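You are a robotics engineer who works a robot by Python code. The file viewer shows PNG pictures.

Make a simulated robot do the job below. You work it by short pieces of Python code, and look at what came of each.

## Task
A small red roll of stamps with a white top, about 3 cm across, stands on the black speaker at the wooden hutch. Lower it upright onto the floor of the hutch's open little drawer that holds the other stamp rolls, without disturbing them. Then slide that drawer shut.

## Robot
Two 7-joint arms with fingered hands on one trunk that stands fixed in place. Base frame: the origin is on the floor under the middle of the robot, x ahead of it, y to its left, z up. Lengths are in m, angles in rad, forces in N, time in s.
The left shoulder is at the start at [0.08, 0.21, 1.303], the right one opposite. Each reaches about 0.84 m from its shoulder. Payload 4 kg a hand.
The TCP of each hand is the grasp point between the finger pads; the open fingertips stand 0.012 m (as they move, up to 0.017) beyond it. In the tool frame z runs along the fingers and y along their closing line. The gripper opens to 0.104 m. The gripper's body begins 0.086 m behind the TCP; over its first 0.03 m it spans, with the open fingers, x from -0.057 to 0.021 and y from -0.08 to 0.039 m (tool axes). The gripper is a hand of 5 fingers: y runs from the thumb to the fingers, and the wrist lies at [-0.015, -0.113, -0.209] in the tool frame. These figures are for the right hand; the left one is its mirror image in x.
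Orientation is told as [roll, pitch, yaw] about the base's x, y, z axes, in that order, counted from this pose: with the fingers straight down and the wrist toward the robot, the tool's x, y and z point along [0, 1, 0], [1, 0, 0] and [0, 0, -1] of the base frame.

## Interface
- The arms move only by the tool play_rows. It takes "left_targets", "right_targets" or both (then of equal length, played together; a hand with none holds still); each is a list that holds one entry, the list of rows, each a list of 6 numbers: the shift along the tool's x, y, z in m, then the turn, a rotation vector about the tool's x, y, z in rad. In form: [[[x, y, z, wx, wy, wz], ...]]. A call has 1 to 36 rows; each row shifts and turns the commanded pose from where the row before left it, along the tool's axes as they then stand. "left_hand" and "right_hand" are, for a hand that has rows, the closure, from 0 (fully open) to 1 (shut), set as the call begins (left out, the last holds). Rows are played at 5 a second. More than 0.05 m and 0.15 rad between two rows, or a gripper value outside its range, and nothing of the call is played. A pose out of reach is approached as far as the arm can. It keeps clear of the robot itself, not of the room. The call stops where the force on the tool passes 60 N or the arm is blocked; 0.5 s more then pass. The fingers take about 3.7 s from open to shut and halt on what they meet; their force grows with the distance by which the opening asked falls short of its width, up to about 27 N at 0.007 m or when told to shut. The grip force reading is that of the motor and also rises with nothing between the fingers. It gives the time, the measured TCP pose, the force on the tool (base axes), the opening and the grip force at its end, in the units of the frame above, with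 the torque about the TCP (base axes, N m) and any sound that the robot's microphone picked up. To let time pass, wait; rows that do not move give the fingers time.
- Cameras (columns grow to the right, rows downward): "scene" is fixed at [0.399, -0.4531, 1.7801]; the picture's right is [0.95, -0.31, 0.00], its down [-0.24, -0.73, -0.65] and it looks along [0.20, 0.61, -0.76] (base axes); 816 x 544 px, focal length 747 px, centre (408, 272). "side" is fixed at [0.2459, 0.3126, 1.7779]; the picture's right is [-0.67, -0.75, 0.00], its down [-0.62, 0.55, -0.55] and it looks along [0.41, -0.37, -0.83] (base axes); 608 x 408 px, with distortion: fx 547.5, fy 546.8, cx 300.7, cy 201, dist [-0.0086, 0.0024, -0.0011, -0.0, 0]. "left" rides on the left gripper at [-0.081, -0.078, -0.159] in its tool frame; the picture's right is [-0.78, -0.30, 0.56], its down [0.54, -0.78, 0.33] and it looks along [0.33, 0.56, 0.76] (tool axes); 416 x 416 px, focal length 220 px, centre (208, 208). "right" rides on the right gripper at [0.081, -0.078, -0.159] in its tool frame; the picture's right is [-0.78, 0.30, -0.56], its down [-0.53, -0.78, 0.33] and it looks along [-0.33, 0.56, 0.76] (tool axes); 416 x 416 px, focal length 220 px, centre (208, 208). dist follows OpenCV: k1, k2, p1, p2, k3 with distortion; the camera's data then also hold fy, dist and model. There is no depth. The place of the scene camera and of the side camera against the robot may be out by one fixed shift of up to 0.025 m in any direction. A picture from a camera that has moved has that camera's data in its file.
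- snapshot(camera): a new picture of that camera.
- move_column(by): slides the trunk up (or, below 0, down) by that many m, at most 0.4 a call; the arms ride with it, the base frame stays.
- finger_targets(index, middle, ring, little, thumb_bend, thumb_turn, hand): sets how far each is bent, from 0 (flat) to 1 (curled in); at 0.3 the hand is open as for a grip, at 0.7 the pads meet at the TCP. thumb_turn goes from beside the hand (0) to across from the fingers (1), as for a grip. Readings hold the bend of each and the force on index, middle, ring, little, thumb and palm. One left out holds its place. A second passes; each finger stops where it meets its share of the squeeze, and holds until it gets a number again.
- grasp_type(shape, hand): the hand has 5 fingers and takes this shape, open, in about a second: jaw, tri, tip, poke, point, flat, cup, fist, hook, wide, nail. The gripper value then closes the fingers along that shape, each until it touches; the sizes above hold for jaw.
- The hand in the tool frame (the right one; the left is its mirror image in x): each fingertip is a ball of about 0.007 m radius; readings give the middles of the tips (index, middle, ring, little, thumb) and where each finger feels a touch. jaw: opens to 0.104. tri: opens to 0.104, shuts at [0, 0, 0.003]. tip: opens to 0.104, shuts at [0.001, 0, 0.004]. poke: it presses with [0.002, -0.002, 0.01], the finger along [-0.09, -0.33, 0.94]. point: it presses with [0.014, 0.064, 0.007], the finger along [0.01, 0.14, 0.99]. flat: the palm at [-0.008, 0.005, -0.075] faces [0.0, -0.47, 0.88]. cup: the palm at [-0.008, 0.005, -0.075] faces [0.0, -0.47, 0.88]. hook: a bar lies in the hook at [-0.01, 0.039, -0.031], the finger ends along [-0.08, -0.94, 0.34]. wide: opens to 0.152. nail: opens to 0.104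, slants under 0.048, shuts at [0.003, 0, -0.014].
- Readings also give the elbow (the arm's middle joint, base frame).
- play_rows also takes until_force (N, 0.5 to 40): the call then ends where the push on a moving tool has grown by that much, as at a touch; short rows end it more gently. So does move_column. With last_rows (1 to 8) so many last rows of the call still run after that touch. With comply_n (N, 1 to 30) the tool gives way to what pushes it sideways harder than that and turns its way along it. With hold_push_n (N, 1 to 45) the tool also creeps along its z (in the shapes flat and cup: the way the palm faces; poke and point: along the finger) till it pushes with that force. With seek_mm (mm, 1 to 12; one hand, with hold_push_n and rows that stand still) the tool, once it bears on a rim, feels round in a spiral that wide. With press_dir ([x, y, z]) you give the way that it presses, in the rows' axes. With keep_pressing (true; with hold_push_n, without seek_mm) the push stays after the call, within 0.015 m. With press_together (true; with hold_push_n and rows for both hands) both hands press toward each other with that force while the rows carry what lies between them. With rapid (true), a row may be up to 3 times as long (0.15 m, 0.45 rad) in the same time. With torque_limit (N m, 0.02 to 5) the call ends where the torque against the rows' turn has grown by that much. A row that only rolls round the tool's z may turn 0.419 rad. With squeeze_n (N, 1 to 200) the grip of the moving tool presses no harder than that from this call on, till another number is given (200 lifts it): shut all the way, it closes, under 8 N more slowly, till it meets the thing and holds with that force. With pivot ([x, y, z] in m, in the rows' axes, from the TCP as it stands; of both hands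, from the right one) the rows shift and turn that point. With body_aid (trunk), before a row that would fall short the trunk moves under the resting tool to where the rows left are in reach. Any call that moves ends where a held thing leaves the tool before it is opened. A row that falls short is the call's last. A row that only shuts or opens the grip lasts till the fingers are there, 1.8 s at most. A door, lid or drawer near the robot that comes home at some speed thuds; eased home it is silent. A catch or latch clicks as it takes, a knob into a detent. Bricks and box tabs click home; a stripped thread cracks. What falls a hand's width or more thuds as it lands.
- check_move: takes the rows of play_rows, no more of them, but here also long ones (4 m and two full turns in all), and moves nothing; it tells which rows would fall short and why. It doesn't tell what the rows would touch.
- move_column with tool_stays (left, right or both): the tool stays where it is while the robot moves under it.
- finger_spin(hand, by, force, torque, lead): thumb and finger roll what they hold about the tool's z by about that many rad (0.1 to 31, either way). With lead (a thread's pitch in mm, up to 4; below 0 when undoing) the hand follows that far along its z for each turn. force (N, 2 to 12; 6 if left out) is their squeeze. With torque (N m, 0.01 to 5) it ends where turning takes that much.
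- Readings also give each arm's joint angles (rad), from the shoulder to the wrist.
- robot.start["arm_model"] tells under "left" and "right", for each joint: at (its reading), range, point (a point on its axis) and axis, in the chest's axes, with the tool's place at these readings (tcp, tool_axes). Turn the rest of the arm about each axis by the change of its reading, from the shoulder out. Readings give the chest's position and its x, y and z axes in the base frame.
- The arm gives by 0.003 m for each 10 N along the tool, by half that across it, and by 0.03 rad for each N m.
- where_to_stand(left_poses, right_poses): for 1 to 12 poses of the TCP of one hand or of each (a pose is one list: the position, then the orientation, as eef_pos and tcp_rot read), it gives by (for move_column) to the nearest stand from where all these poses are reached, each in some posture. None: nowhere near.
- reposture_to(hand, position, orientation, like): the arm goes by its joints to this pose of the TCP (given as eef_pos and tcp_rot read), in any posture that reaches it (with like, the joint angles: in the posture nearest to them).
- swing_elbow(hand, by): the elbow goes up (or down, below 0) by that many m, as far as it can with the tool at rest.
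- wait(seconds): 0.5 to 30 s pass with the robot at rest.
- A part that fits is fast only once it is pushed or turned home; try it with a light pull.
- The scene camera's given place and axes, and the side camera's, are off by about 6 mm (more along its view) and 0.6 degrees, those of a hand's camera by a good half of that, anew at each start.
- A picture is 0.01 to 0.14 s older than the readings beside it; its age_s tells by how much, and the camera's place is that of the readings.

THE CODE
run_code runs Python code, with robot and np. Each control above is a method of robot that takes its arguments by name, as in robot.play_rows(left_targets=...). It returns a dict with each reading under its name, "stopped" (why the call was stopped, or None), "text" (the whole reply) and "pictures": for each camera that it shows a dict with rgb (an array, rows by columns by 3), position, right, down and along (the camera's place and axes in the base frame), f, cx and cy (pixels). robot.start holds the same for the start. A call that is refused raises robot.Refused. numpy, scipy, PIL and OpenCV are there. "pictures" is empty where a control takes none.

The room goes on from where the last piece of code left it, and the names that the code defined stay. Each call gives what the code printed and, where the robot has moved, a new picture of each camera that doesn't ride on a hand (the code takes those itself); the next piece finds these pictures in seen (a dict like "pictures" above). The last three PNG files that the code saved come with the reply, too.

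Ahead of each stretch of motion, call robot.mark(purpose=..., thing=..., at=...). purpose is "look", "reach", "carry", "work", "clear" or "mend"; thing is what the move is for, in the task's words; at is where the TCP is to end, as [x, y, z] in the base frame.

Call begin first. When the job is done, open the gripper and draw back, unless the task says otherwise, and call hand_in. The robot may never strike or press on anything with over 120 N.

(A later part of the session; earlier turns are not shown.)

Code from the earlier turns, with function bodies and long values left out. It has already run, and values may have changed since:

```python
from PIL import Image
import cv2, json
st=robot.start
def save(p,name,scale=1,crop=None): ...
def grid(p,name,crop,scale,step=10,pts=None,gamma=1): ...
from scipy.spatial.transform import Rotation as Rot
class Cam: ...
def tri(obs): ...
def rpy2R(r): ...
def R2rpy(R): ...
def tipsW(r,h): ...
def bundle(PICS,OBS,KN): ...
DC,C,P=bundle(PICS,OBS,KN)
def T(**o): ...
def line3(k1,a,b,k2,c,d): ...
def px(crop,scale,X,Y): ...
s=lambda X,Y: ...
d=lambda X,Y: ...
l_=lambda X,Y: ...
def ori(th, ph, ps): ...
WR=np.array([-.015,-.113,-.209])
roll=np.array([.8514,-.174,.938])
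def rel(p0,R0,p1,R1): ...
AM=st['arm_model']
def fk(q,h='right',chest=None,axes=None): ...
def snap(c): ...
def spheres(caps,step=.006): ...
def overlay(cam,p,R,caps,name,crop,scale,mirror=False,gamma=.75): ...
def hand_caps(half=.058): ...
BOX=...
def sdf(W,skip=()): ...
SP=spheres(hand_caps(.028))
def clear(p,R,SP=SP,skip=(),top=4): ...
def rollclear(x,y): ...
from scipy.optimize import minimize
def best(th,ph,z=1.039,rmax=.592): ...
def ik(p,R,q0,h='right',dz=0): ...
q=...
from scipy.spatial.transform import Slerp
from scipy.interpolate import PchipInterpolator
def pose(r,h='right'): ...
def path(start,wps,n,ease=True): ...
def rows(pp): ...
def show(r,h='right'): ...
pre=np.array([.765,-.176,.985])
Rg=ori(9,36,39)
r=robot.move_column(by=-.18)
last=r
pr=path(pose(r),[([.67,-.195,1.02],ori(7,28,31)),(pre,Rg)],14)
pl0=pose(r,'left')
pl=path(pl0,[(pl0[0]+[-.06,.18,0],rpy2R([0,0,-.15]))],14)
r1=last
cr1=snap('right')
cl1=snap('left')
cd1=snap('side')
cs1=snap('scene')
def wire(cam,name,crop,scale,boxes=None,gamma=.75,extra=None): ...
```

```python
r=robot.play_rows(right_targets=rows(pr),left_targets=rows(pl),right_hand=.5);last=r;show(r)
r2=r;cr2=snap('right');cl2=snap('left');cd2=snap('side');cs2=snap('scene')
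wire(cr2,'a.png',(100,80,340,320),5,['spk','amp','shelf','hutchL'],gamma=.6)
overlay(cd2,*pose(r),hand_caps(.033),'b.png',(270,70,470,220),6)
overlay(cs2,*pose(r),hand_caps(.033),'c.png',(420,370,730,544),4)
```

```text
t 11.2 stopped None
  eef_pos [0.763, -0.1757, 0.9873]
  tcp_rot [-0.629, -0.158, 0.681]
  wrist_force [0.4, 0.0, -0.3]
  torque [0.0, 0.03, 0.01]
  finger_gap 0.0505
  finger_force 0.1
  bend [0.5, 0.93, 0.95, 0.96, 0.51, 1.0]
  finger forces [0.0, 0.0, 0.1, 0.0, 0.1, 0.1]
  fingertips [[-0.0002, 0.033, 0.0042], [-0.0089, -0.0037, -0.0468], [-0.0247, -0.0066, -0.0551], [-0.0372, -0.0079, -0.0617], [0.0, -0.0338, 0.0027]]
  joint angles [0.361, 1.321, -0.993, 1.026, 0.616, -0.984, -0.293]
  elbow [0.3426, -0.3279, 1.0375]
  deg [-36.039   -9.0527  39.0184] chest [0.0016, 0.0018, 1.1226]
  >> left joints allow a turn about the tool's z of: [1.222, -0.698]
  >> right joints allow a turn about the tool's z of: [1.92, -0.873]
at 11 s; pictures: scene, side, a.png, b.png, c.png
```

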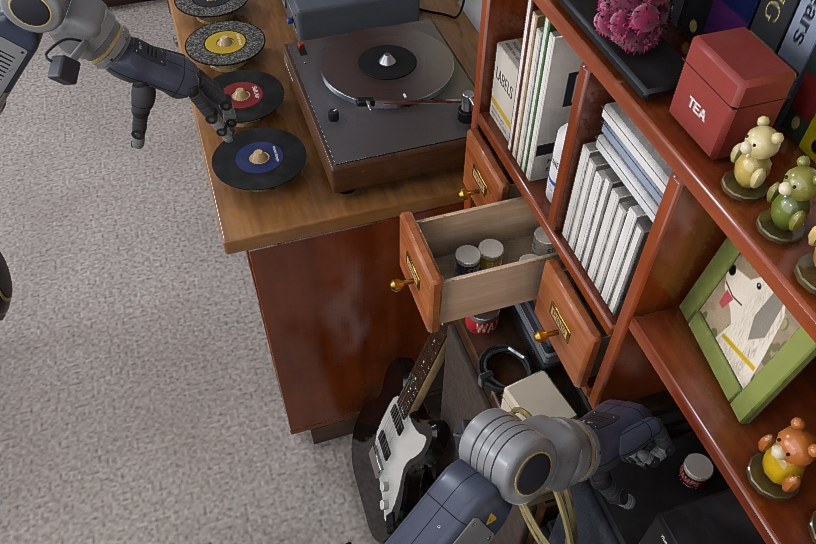

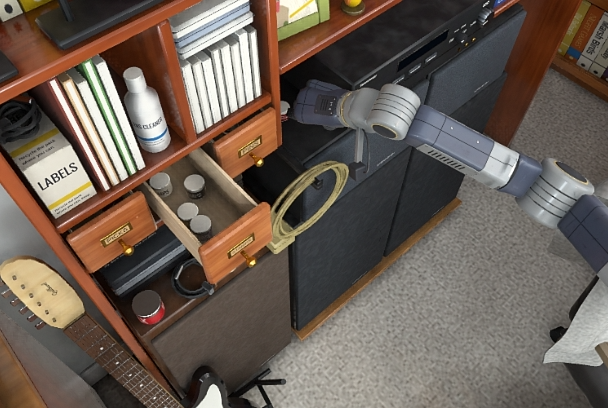

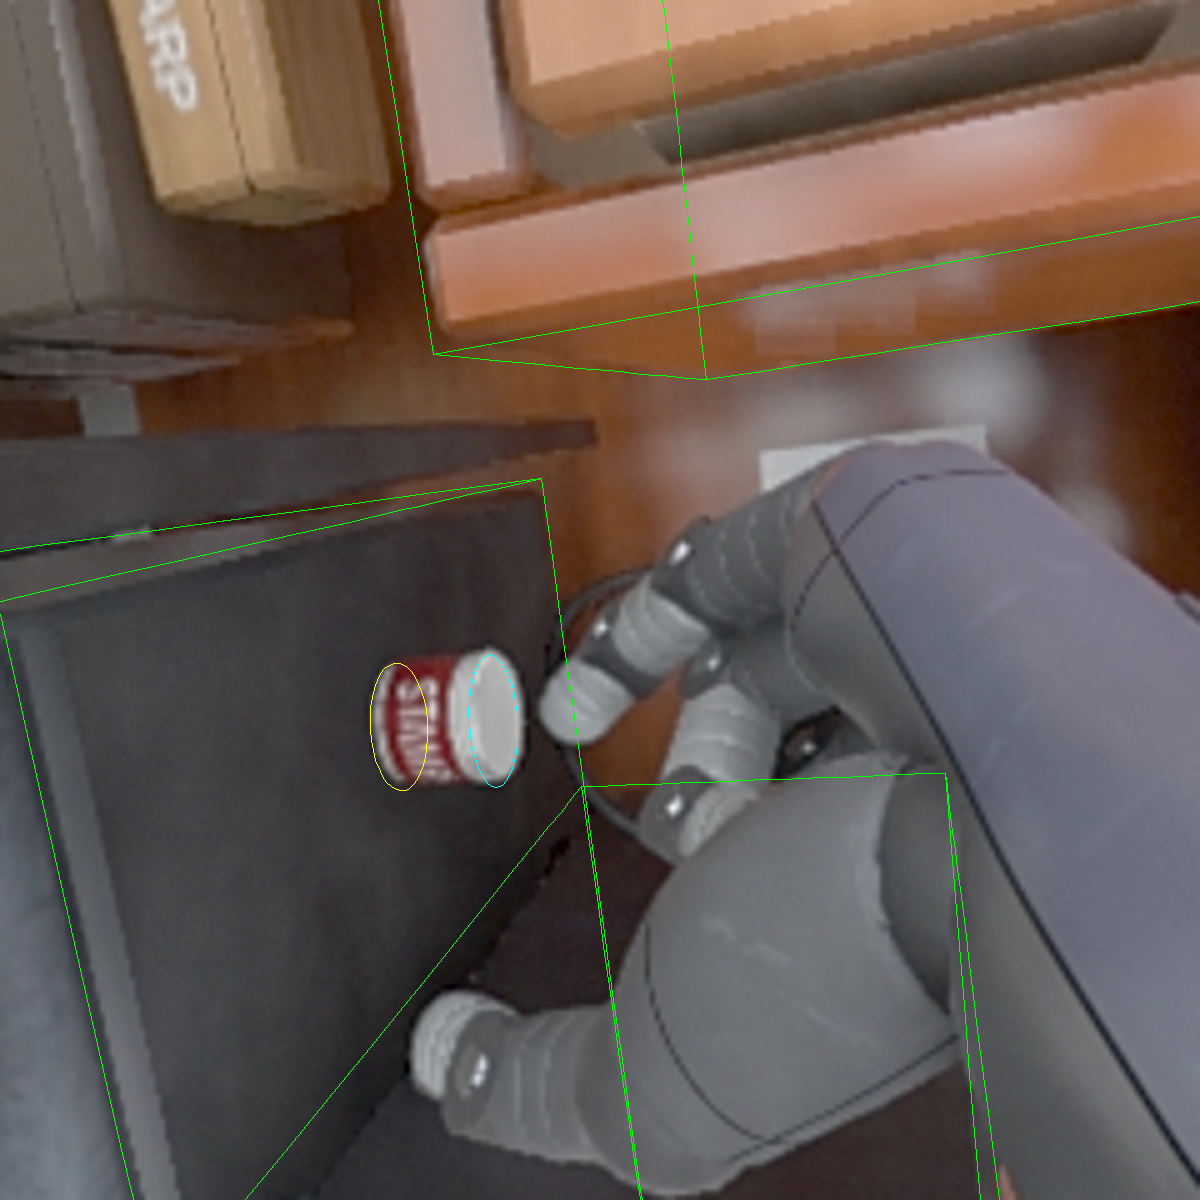

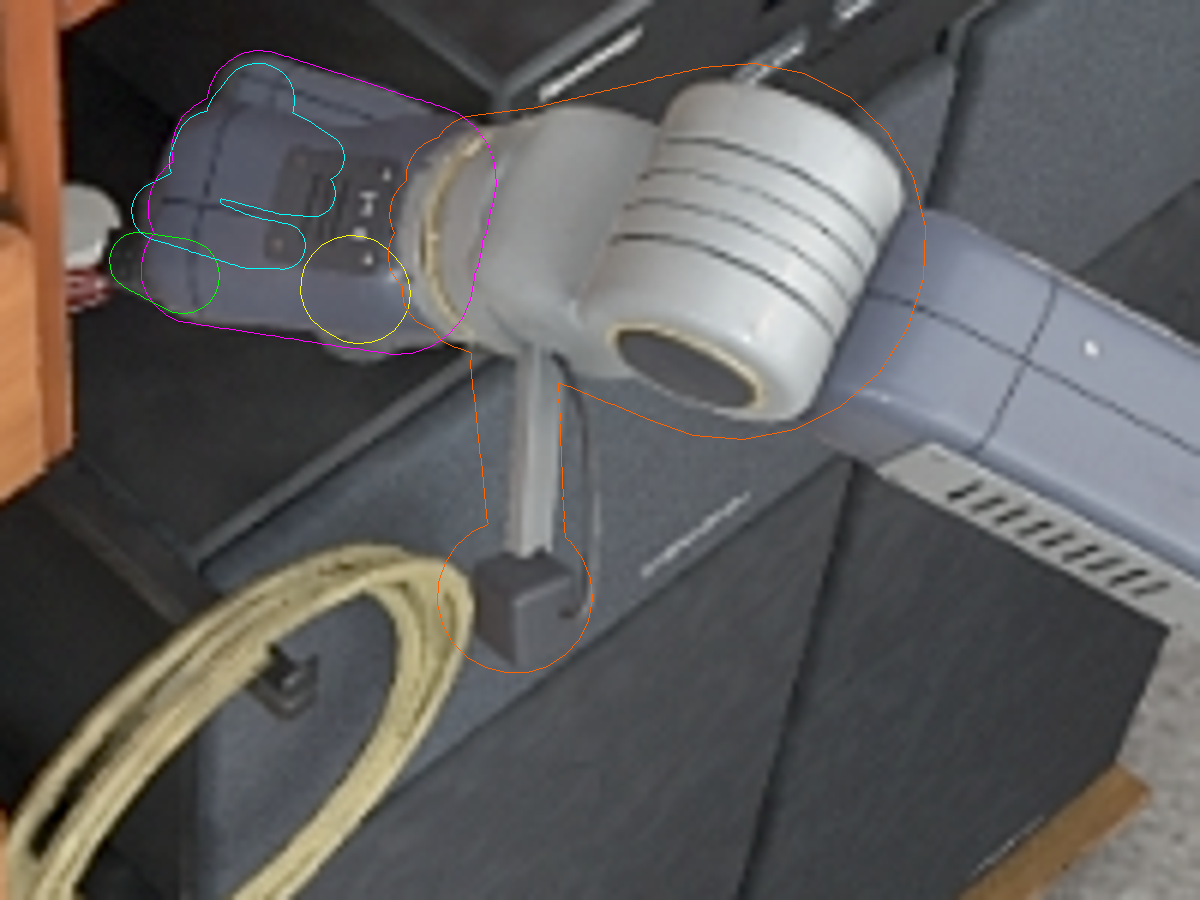

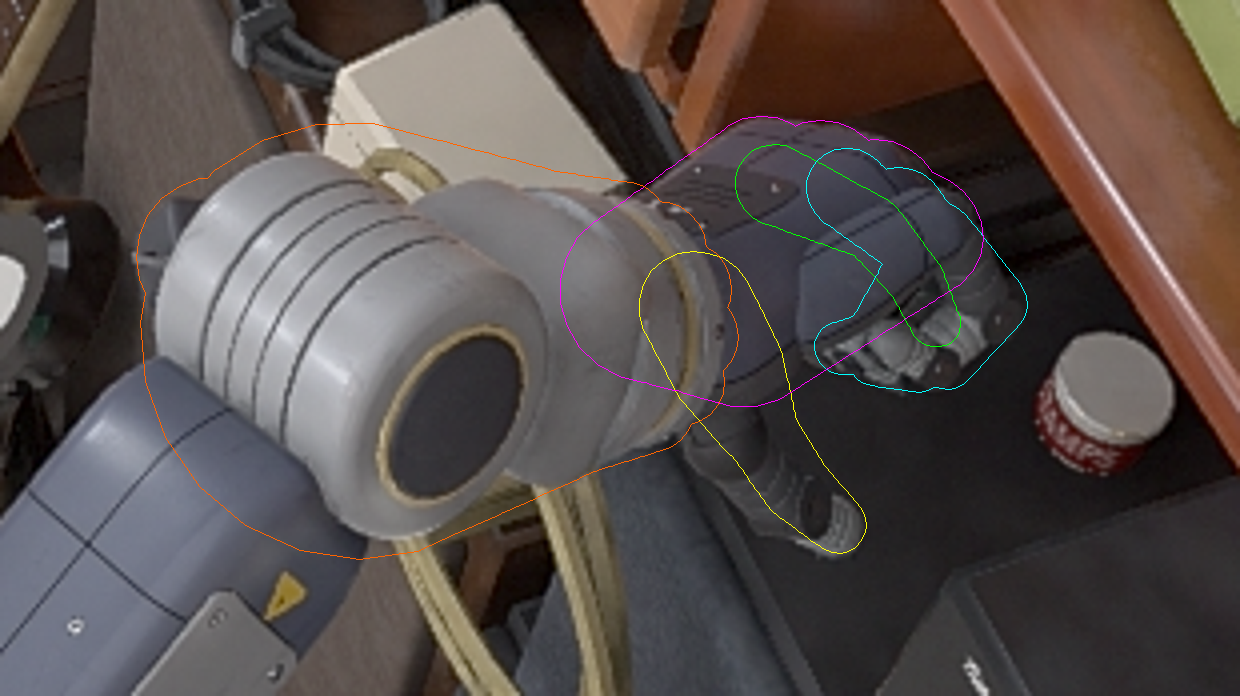

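```python
_old=hand_caps
def hand2(half=.033,tM=(.003,-.049,-.048),tI=(.001,-.046,-.018),tB=(.004,-.026,-.082)):
    c=[x for x in _old(half) if x[0] not in('thb','ttip','palm','idx','itip')]
    k=(half-.033)
    tB=np.array(tB);tM=np.array(tM)+[0,-k*.1,0];tI=np.array(tI)+[0,-k*.55,0];tT=np.array([0,-half-.0008,.0027])
    iM=np.array([.010,.026,-.074]);iP=np.array([.005,.042+k*.2,-.034]);iD=np.array([.002,.039+k*.65,-.010]);iT=np.array([0,half,.004])
    c+=[('idx',iM,iP,.011,.009),('idx',iP,iD,.009,.008),('itip',iD,iT,.008,.007)]
    c+=[('thb',tB,tB+(tM-tB)*.5,.014,.014),('thb',tB+(tM-tB)*.5,tM,.014,.0105),('thb',tM,tI,.0095,.009),('ttip',tI,tT,.009,.008)]
    for x,y,x2 in [(.008,.021,-.001),(-.010,.023,-.010),(-.028,.02,-.02),(-.043,.013,-.028)]:
        c.append(('palm',np.array([x,y,-.083]),np.array([x2,-.038,-.115]),.015,.021))
    return c
overlay(cr2,*pose(r2),hand2(),'a.png',(150,140,416,416),4)
overlay(cs2,*pose(r2),hand2(),'b.png',(560,390,700,530),7)
u=cl2.proj(pose(r2)[0]);print(u)
overlay(cd2,*pose(r2),hand2(),'c.png',(270,70,390,150),8)
```

```text
[ 388.1979 -104.4048]
at 11 s; pictures: a.png, b.png, c.png
```

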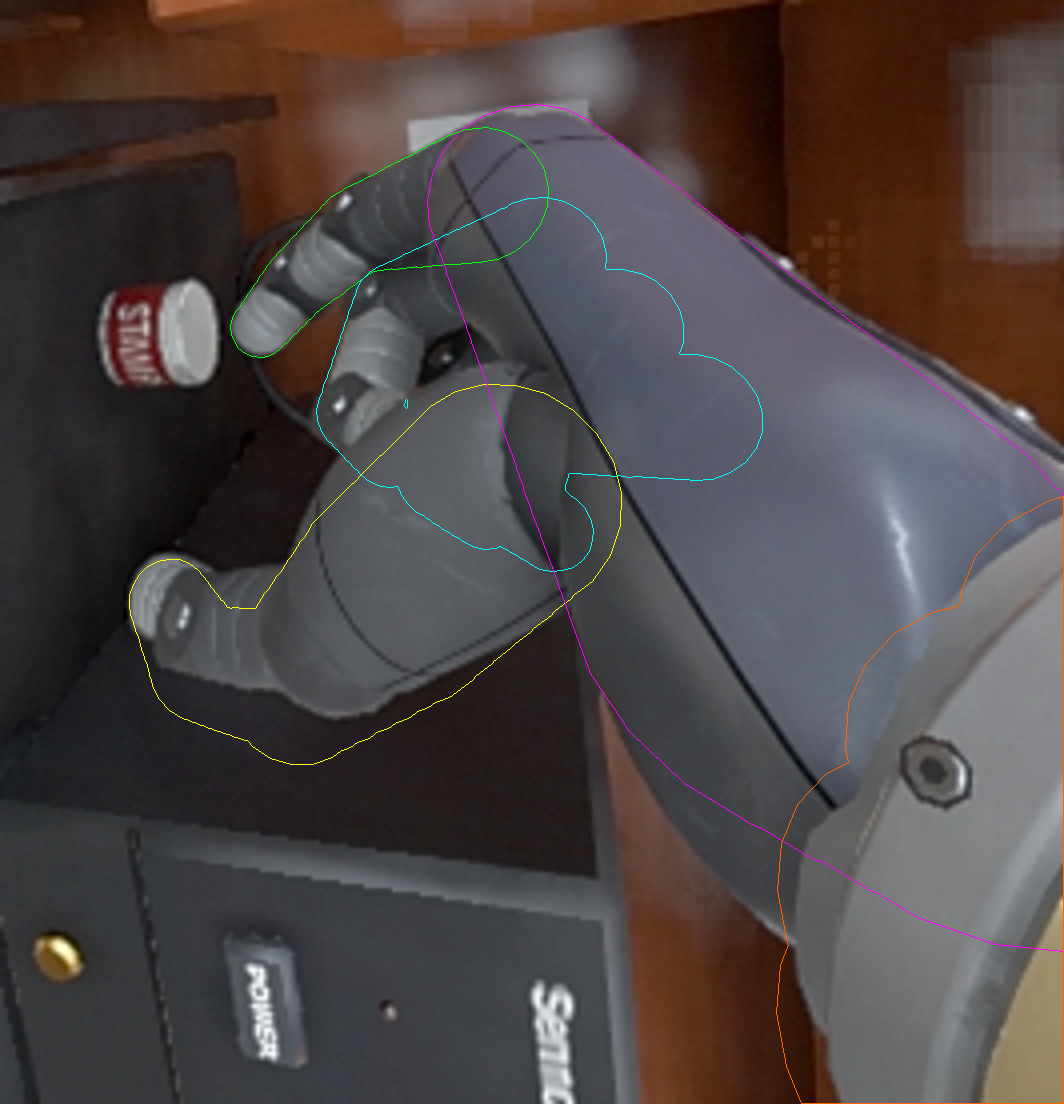

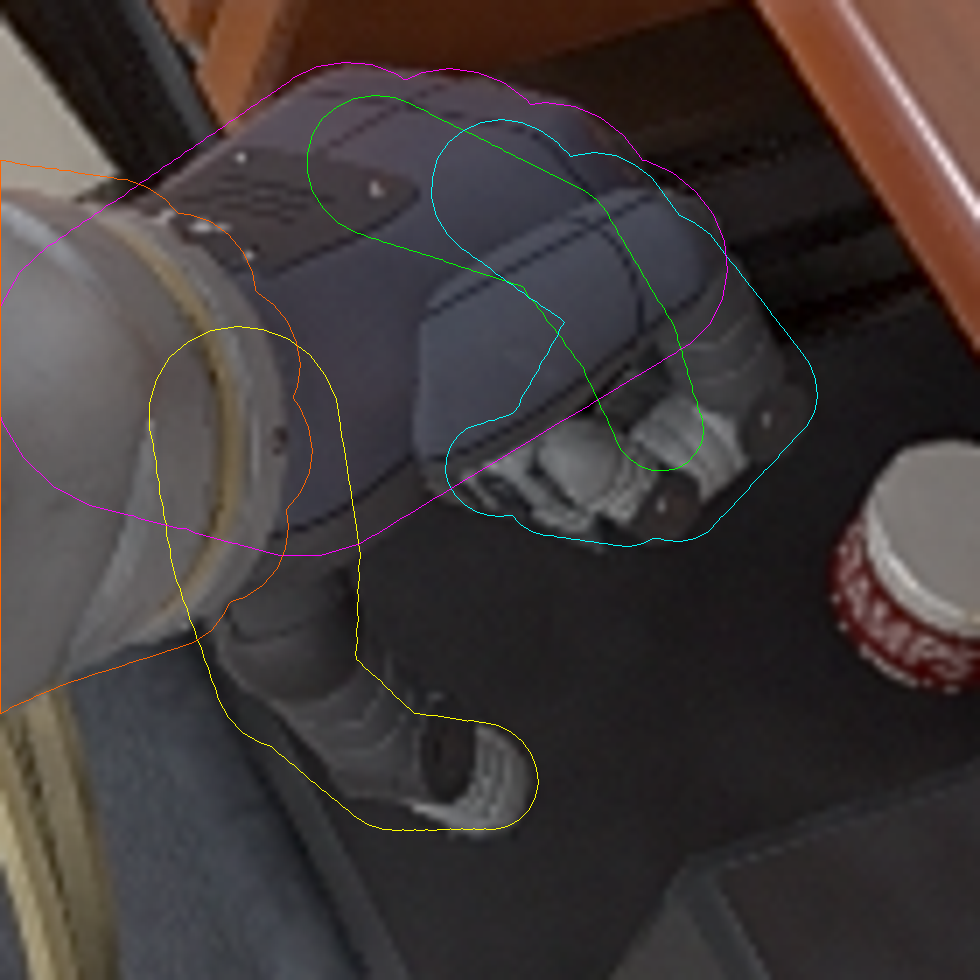

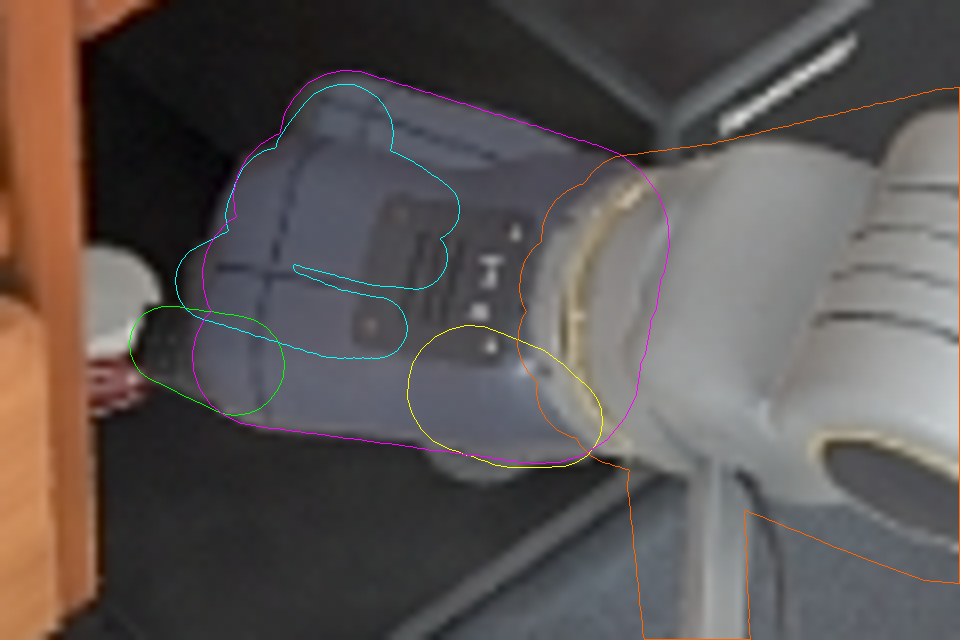

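```python
def H(half): return hand2(half,tM=(.009,-.041,-.050),tI=(.005,-.040,-.019),tB=(.007,-.023,-.080))
overlay(cr2,*pose(r2),H(.033),'a.png',(150,140,416,416),3)
overlay(cs2,*pose(r2),H(.033),'b.png',(560,390,700,530),5)
wire(cl1,'c.png',(200,0,400,160),6,['front','wallL','wallR'])
SP=spheres(H(.0275))
for th,ph in [(6,38),(8,34),(9,36),(10,31),(10,34),(12,29),(12,32),(14,30),(15,27)]: best(th,ph,z=1.0385)
print(tri([(cr2,(198.5,223)),(cs2,(697.9,465.3)),(cr1,(188.3,104.3)),(C['L'],(348.7,58.9))]))
```

```text
6 38 reach 0.596 clr 0.0013 [ 0.6921  0.0949 16.6227] [(0.0, 'front', 'palm'), (0.0008, 'wallL', 'palm'), (0.0017, 'Dk', 'itip'), (0.0042, 'B', 'idx'), (0.0058, 'wallR', 'ttip'), (0.0082, 'front2', 'palm')]
8 34 reach 0.598 clr 0.0033 [ 0.6906  0.1004 13.4529] [(0.0014, 'front', 'palm'), (0.0022, 'wallL', 'palm'), (0.0037, 'Dk', 'itip'), (0.0041, 'B', 'idx'), (0.0102, 'wallR', 'curl'), (0.0108, 'front2', 'palm')]
9 36 reach 0.593 clr 0.0009 [ 0.6936  0.1001 14.3992] [(-0.0002, 'front', 'palm'), (-0.0001, 'wallL', 'palm'), (0.0014, 'Dk', 'itip'), (0.0045, 'B', 'idx'), (0.008, 'front2', 'palm'), (0.0116, 'wallR', 'curl')]
10 31 reach 0.599 clr 0.0041 [ 0.6902  0.1043 10.4456] [(0.002, 'front', 'palm'), (0.0038, 'B', 'idx'), (0.004, 'wallL', 'palm'), (0.0047, 'Dk', 'itip'), (0.01, 'wallR', 'curl'), (0.0109, 'A', 'thb')]
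10 34 reach 0.594 clr 0.0016 [0.6896 0.0922 9.3652] [(0.0001, 'front', 'palm'), (0.002, 'wallR', 'curl'), (0.0026, 'Dk', 'idx'), (0.009, 'front2', 'palm'), (0.01, 'wallL', 'palm'), (0.0114, 'B', 'idx')]
12 29 reach 0.597 clr 0.0039 [0.6909 0.1066 8.0271] [(0.0019, 'front', 'palm'), (0.0045, 'B', 'idx'), (0.0045, 'Dk', 'itip'), (0.0058, 'wallL', 'palm'), (0.0082, 'A', 'thb'), (0.0094, 'wallR', 'curl')]
12 32 reach 0.592 clr 0.0017 [0.6928 0.1035 9.7984] [(0.0003, 'front', 'palm'), (0.0022, 'Dk', 'itip'), (0.0037, 'wallL', 'palm'), (0.0061, 'B', 'idx'), (0.0092, 'A', 'thb'), (0.0093, 'front2', 'palm')]
14 30 reach 0.591 clr 0.0018 [0.6948 0.1087 8.4391] [(0.0005, 'front', 'palm'), (0.002, 'Dk', 'itip'), (0.0032, 'wallL', 'palm'), (0.0042, 'A', 'thb'), (0.005, 'B', 'idx'), (0.0094, 'front2', 'palm')]
15 27 reach 0.592 clr 0.0025 [0.6915 0.1058 3.6666] [(0.0007, 'front', 'palm'), (0.0032, 'Dk', 'itip'), (0.0058, 'wallR', 'curl'), (0.0066, 'A', 'thb'), (0.0083, 'B', 'idx'), (0.0096, 'wallL', 'palm')]
(array([ 0.8518, -0.1735,  0.947 ]), [array([-0.4,  0.3]), array([ 0.1, -0.5]), array([ 0.1, -0.3]), array([0.1, 0.1])])
at 11 s; pictures: a.png, b.png, c.png
```

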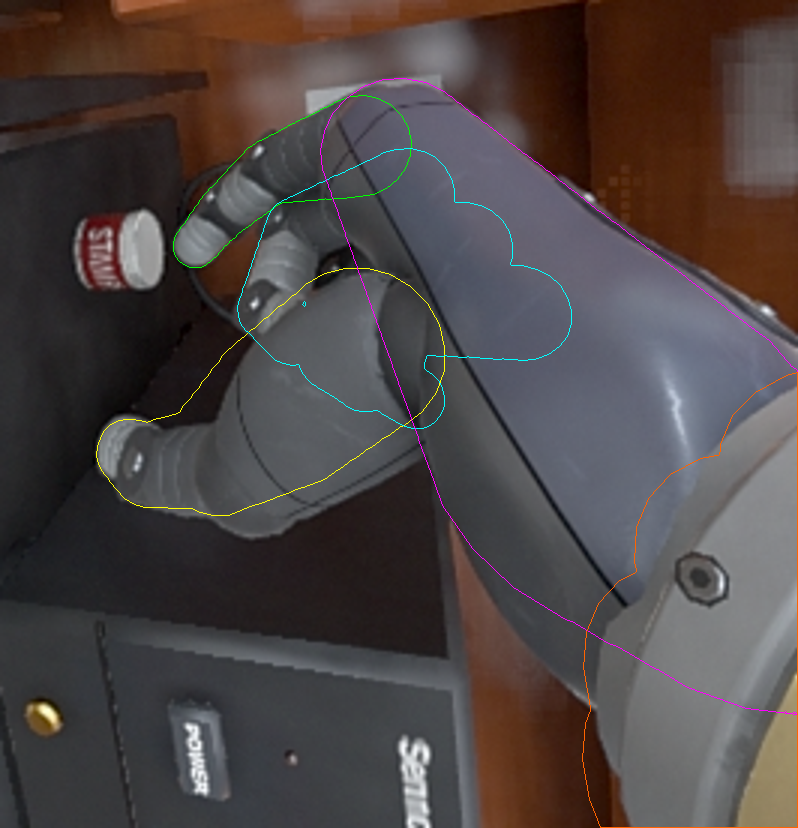

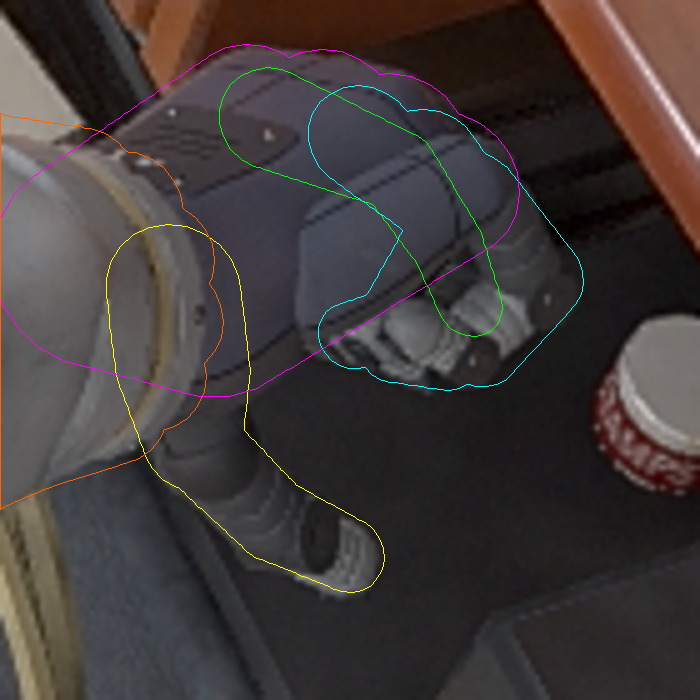

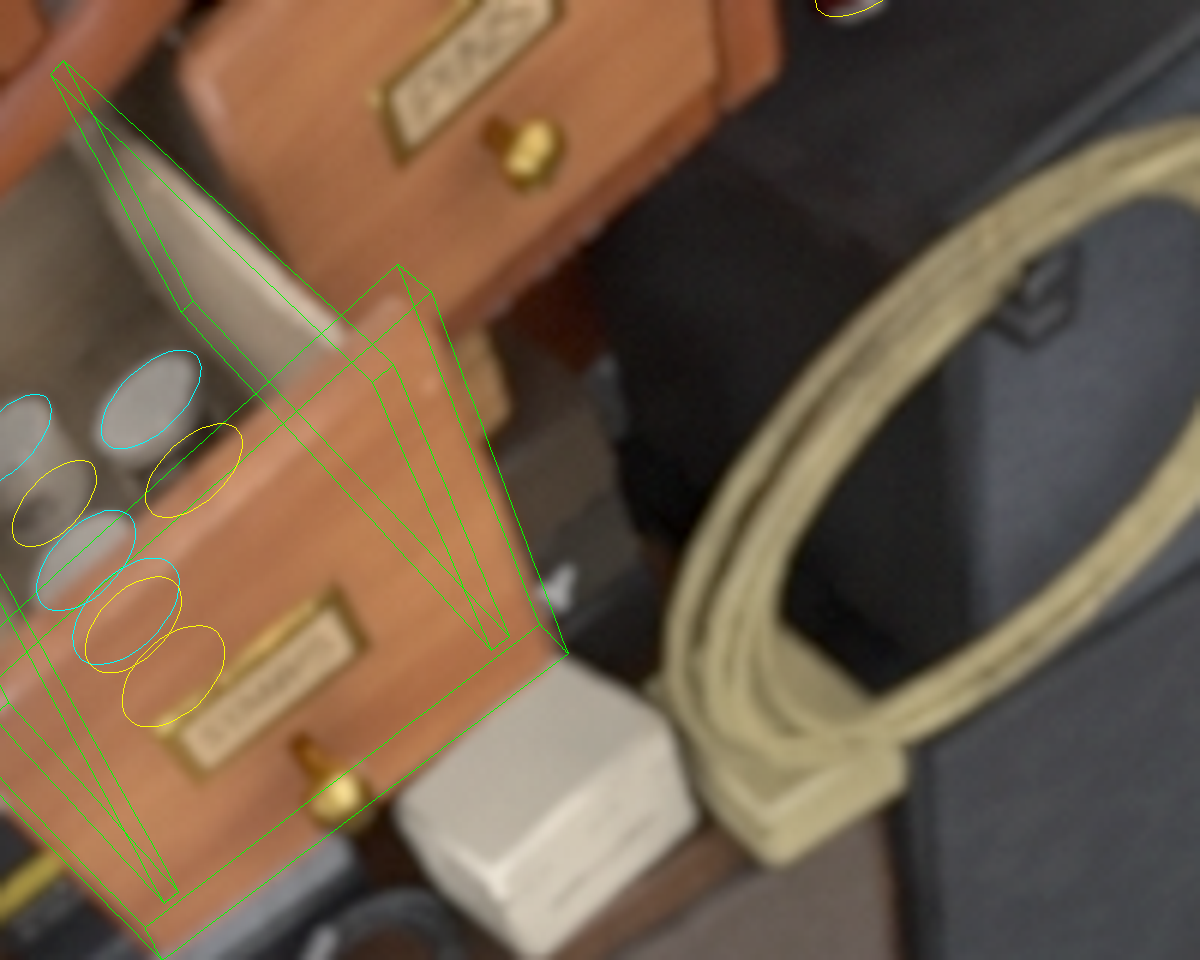

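```python
def H(half): return hand2(half,tM=(.007,-.043,-.051),tI=(.004,-.040,-.019),tB=(.006,-.024,-.081))
SP=spheres(H(.0275))
p,R,pts,ax=fk(r2['right_joint angles'],'right',r2['chest position'],r2['chest axes']);print(p,r2['right_eef_pos'],pts[1])
PC=np.array([0,-.0004,.0034])
Rg=ori(11,31.5,36);gc=np.array([.8513,-.1737,.9375]);pg=gc-Rg@PC
print(pg,np.linalg.norm(pg+Rg@WR-pts[1]))
pr=path(pose(r2),[(pg+[-.022,-.001,.033],Rg),(pg+[-.003,-.001,.016],Rg),(pg,Rg)],12)
S33=spheres(H(.033))
for p,R in pr:
    N,X,Rr=S33;W=p+X@R.T
    q=np.stack([np.linalg.norm(W[:,:2]-[.8518,-.1735],axis=1)-.017,np.abs(W[:,2]-.934)-.013],1)
    dd=np.linalg.norm(np.maximum(q,0),axis=1)-Rr
    print(p,round(dd.min(),4),N[dd.argmin()],clear(p,R,S33,top=3))
print(robot.check_move(right_targets=rows(pr))['text'])
```

```text
[ 0.7589 -0.1746  0.9878] [0.763, -0.1757, 0.9873] [ 0.078  -0.2083  1.1229]
[ 0.8501 -0.1724  0.9404] 0.5980263207125351
[ 0.763  -0.1757  0.9873] 0.0561 itip [(0.0223, 'hutchL', 'palm'), (0.0322, 'coil', 'ttip'), (0.0363, 'amp', 'ttip')]
[ 0.7687 -0.1754  0.9872] 0.0522 itip [(0.0207, 'hutchL', 'palm'), (0.0319, 'coil', 'ttip'), (0.0367, 'amp', 'ttip')]
[ 0.7761 -0.175   0.9867] 0.0472 itip [(0.02, 'hutchL', 'palm'), (0.0322, 'coil', 'thb'), (0.0373, 'amp', 'ttip')]
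[ 0.7848 -0.1745  0.9857] 0.0417 itip [(0.0201, 'hutchL', 'palm'), (0.033, 'coil', 'thb'), (0.0379, 'amp', 'ttip')]
[ 0.7944 -0.1741  0.984 ] 0.0362 itip [(0.0203, 'hutchL', 'palm'), (0.0352, 'coil', 'thb'), (0.0386, 'amp', 'ttip')]
[ 0.8044 -0.1738  0.9815] 0.0314 itip [(0.0207, 'hutchL', 'palm'), (0.0383, 'coil', 'thb'), (0.0392, 'amp', 'ttip')]
[ 0.8144 -0.1735  0.9785] 0.0274 itip [(0.0212, 'hutchL', 'palm'), (0.0386, 'shelf', 'cuff'), (0.0397, 'amp', 'ttip')]
[ 0.8243 -0.1734  0.9749] 0.0238 itip [(0.0218, 'hutchL', 'palm'), (0.034, 'shelf', 'wrist'), (0.0373, 'spk', 'ttip')]
[ 0.8341 -0.1734  0.9703] 0.0195 itip [(0.0221, 'hutchL', 'palm'), (0.0303, 'shelf', 'wrist'), (0.0326, 'spk', 'ttip')]
[ 0.8433 -0.1734  0.9626] 0.0138 itip [(0.0221, 'hutchL', 'palm'), (0.0249, 'spk', 'ttip'), (0.0294, 'shelf', 'wrist')]
[ 0.8477 -0.1733  0.9546] 0.0097 itip [(0.0169, 'spk', 'ttip'), (0.0221, 'hutchL', 'palm'), (0.032, 'shelf', 'wrist')]
[ 0.8496 -0.1729  0.9469] 0.0079 itip [(0.0092, 'spk', 'ttip'), (0.0216, 'hutchL', 'palm'), (0.0309, 'amp', 'wrist')]
[ 0.8501 -0.1724  0.9404] 0.0084 itip [(0.0027, 'spk', 'ttip'), (0.0211, 'hutchL', 'palm'), (0.0294, 'amp', 'wrist')]
every row is in reach
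right fingertips at the last pose, as now bent (base frame): [[0.878, -0.154, 0.942], [0.83, -0.166, 0.982], [0.831, -0.177, 0.997], [0.832, -0.184, 1.008], [0.825, -0.193, 0.93]]
at 11 s; pictures: scene, side
```

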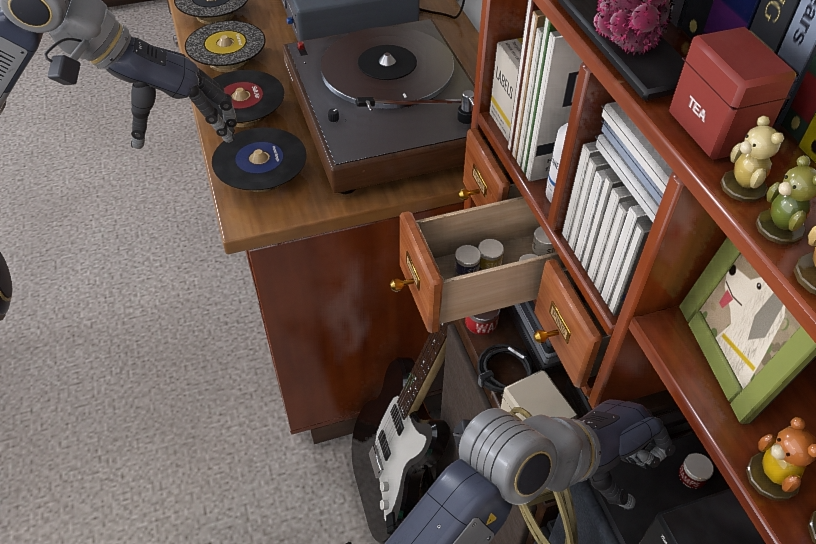

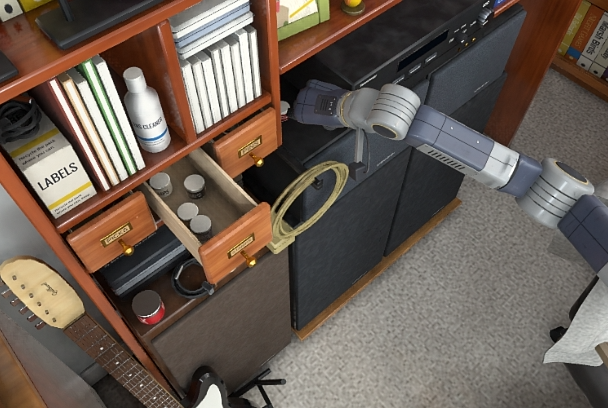

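```python
Rg=ori(10.5,31,36);gc=np.array([.8515,-.1736,.938]);pg=gc-Rg@PC
pr=path(pose(r2),[(pg+[-.020,-.001,.033],Rg),(pg+[-.002,-.001,.017],Rg),(pg,Rg)],14)
robot.mark(purpose='reach',thing='red roll of stamps',at=list(pg))
r=robot.play_rows(right_targets=rows(pr));last=r;show(r)
r3=r;cr3=snap('right');cs3=snap('scene');cd3=snap('side')
t=tipsW(r,'right');print(t[[0,4]],t[[0,4]].mean(0))
wire(cr3,'a.png',(150,180,290,330),7,[],gamma=.7)
grid(cs3.rgb,'b.png',(630,390,760,520),7,20,pts=cs3.proj(t[[0,4]]),gamma=.7)
```

```text
t 15.1 stopped None
  eef_pos [0.8515, -0.172, 0.9387]
  tcp_rot [-0.538, -0.184, 0.625]
  wrist_force [0.6, 0.1, 0.4]
  torque [0.01, -0.04, -0.01]
  finger_gap 0.0505
  finger_force 0.1
  bend [0.5, 0.93, 0.95, 0.96, 0.51, 1.0]
  finger forces [0.1, 0.1, 0.0, 0.0, 0.1, 0.1]
  fingertips [[-0.0002, 0.033, 0.0042], [-0.0089, -0.0037, -0.0468], [-0.0247, -0.0066, -0.0551], [-0.0372, -0.0079, -0.0617], [0.0, -0.0338, 0.0027]]
  joint angles [0.005, 1.489, -0.831, 0.145, 0.836, -0.613, -0.667]
  elbow [0.3779, -0.2261, 1.0864]
  deg [-30.8251 -10.5424  35.8099] chest [0.0019, 0.002, 1.1226]
  >> right joints allow a turn about the tool's z of: [0.0, 0.0]
[[ 0.8797 -0.1545  0.9413]
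 [ 0.8257 -0.1923  0.9302]] [ 0.8527 -0.1734  0.9358]
at 15 s; pictures: scene, side, a.png, b.png
```

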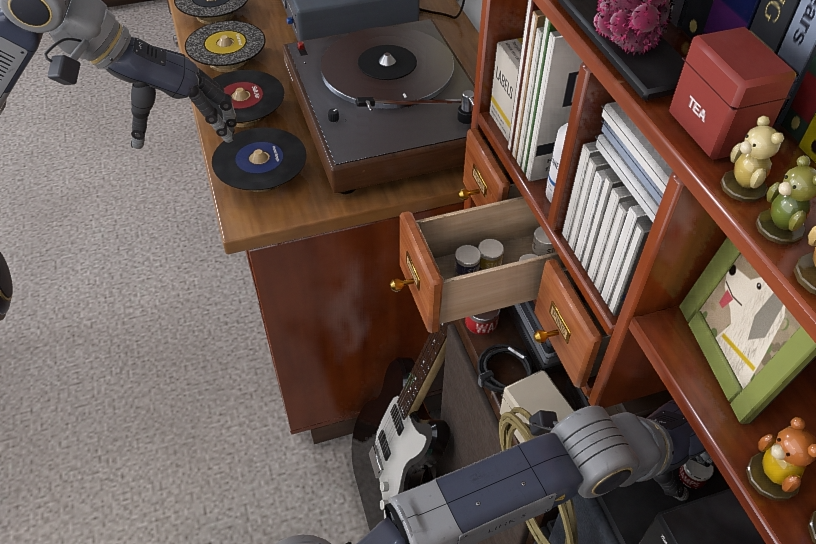

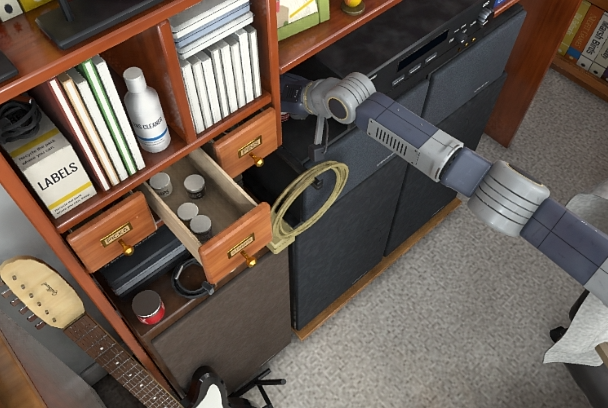

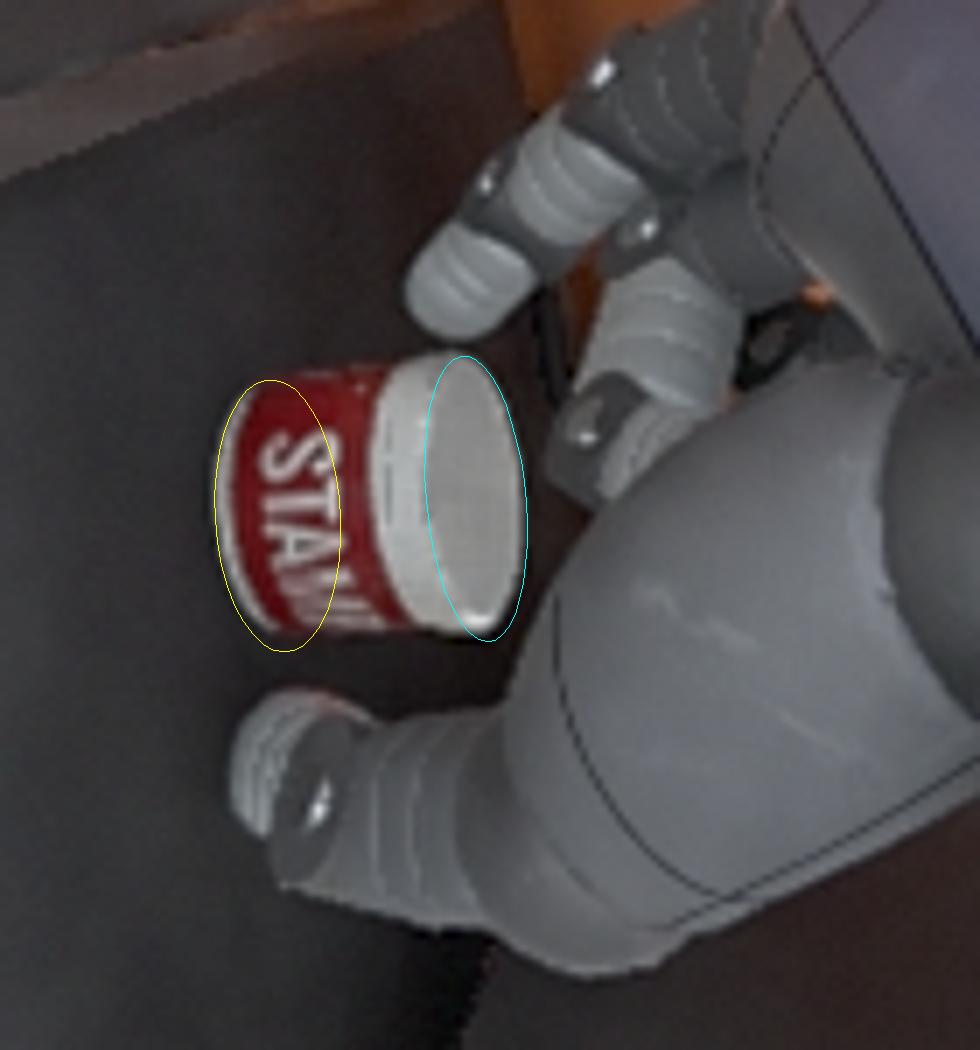

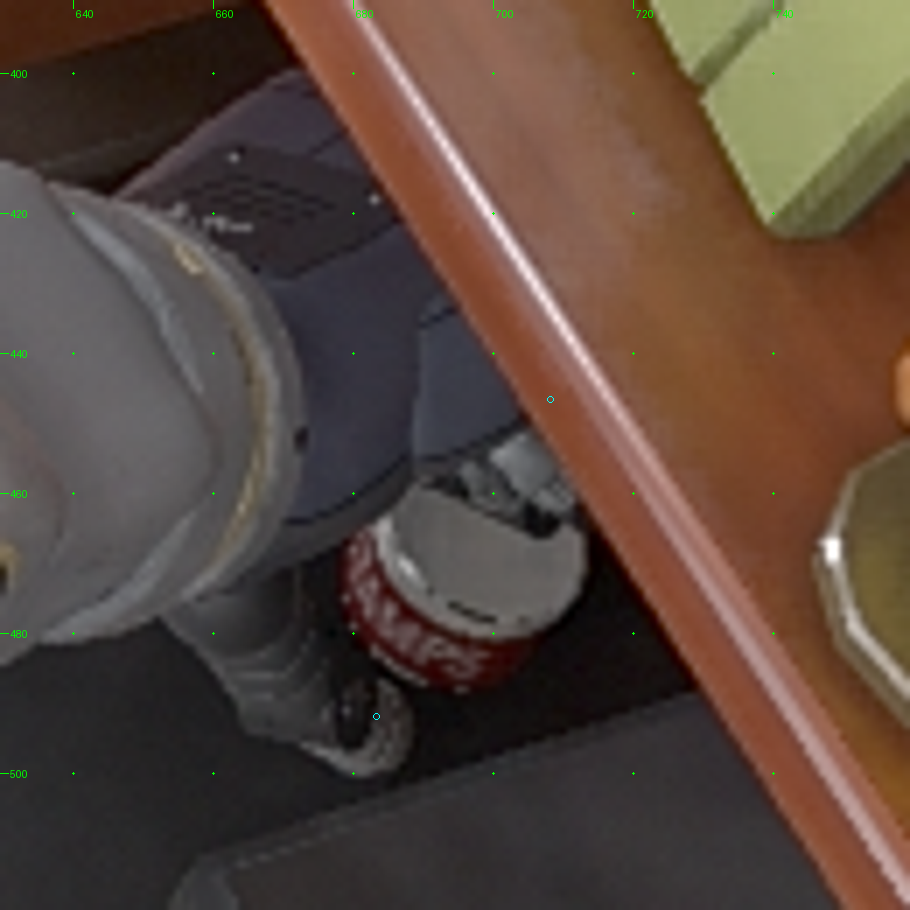

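```python
p,R=pose(r3)
Z=[0.]*6
rw=[list(R.T@np.array([-.0008,0,.0018]))+[0,0,0]]+[Z]*8
r=robot.play_rows(right_targets=[rw],right_hand=1.0,squeeze_n=5);last=r;show(r)
r4=r;cr4=snap('right');cs4=snap('scene')
t=tipsW(r,'right');print(t[[0,4]],t[[0,4]].mean(0))
wire(cr4,'a.png',(150,180,290,330),7,[],gamma=.7)
wire(cs4,'b.png',(630,390,760,520),7,[],gamma=.7)
```

```text
t 17.3 stopped None
  eef_pos [0.8501, -0.1728, 0.941]
  tcp_rot [-0.538, -0.184, 0.625]
  wrist_force [0.3, -0.6, -0.2]
  torque [0.0, -0.01, 0.0]
  finger_gap 0.0288
  finger_force 5.2
  bend [0.59, 0.99, 1.0, 1.0, 0.59, 1.0]
  finger forces [4.6, 0.1, 0.0, 0.1, 4.5, 0.0]
  fingertips [[-0.0002, 0.0203, 0.004], [-0.009, -0.0027, -0.056], [-0.0253, -0.0055, -0.0631], [-0.0361, -0.0073, -0.0684], [-0.0003, -0.0217, 0.0034]]
  joint angles [0.01, 1.489, -0.831, 0.154, 0.833, -0.62, -0.661]
  elbow [0.3781, -0.2279, 1.0826]
  deg [-30.8251 -10.5424  35.8099] chest [0.0019, 0.0021, 1.1226]
  >> left_mean force: [-0.18, 0.05, -0.1]
  >> right_mean force: [0.04, -0.21, 0.17]
  >> right_touch: [[-0.0013, 0.016, 0.0043], -, -, -, [-0.0005, -0.0177, 0.004]]
  >> right joints allow a turn about the tool's z of: [0.0, 0.0]
[[ 0.8681 -0.1626  0.9414]
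 [ 0.8344 -0.1866  0.9343]] [ 0.8512 -0.1746  0.9379]
at 18 s; pictures: scene, side, a.png, b.png
```

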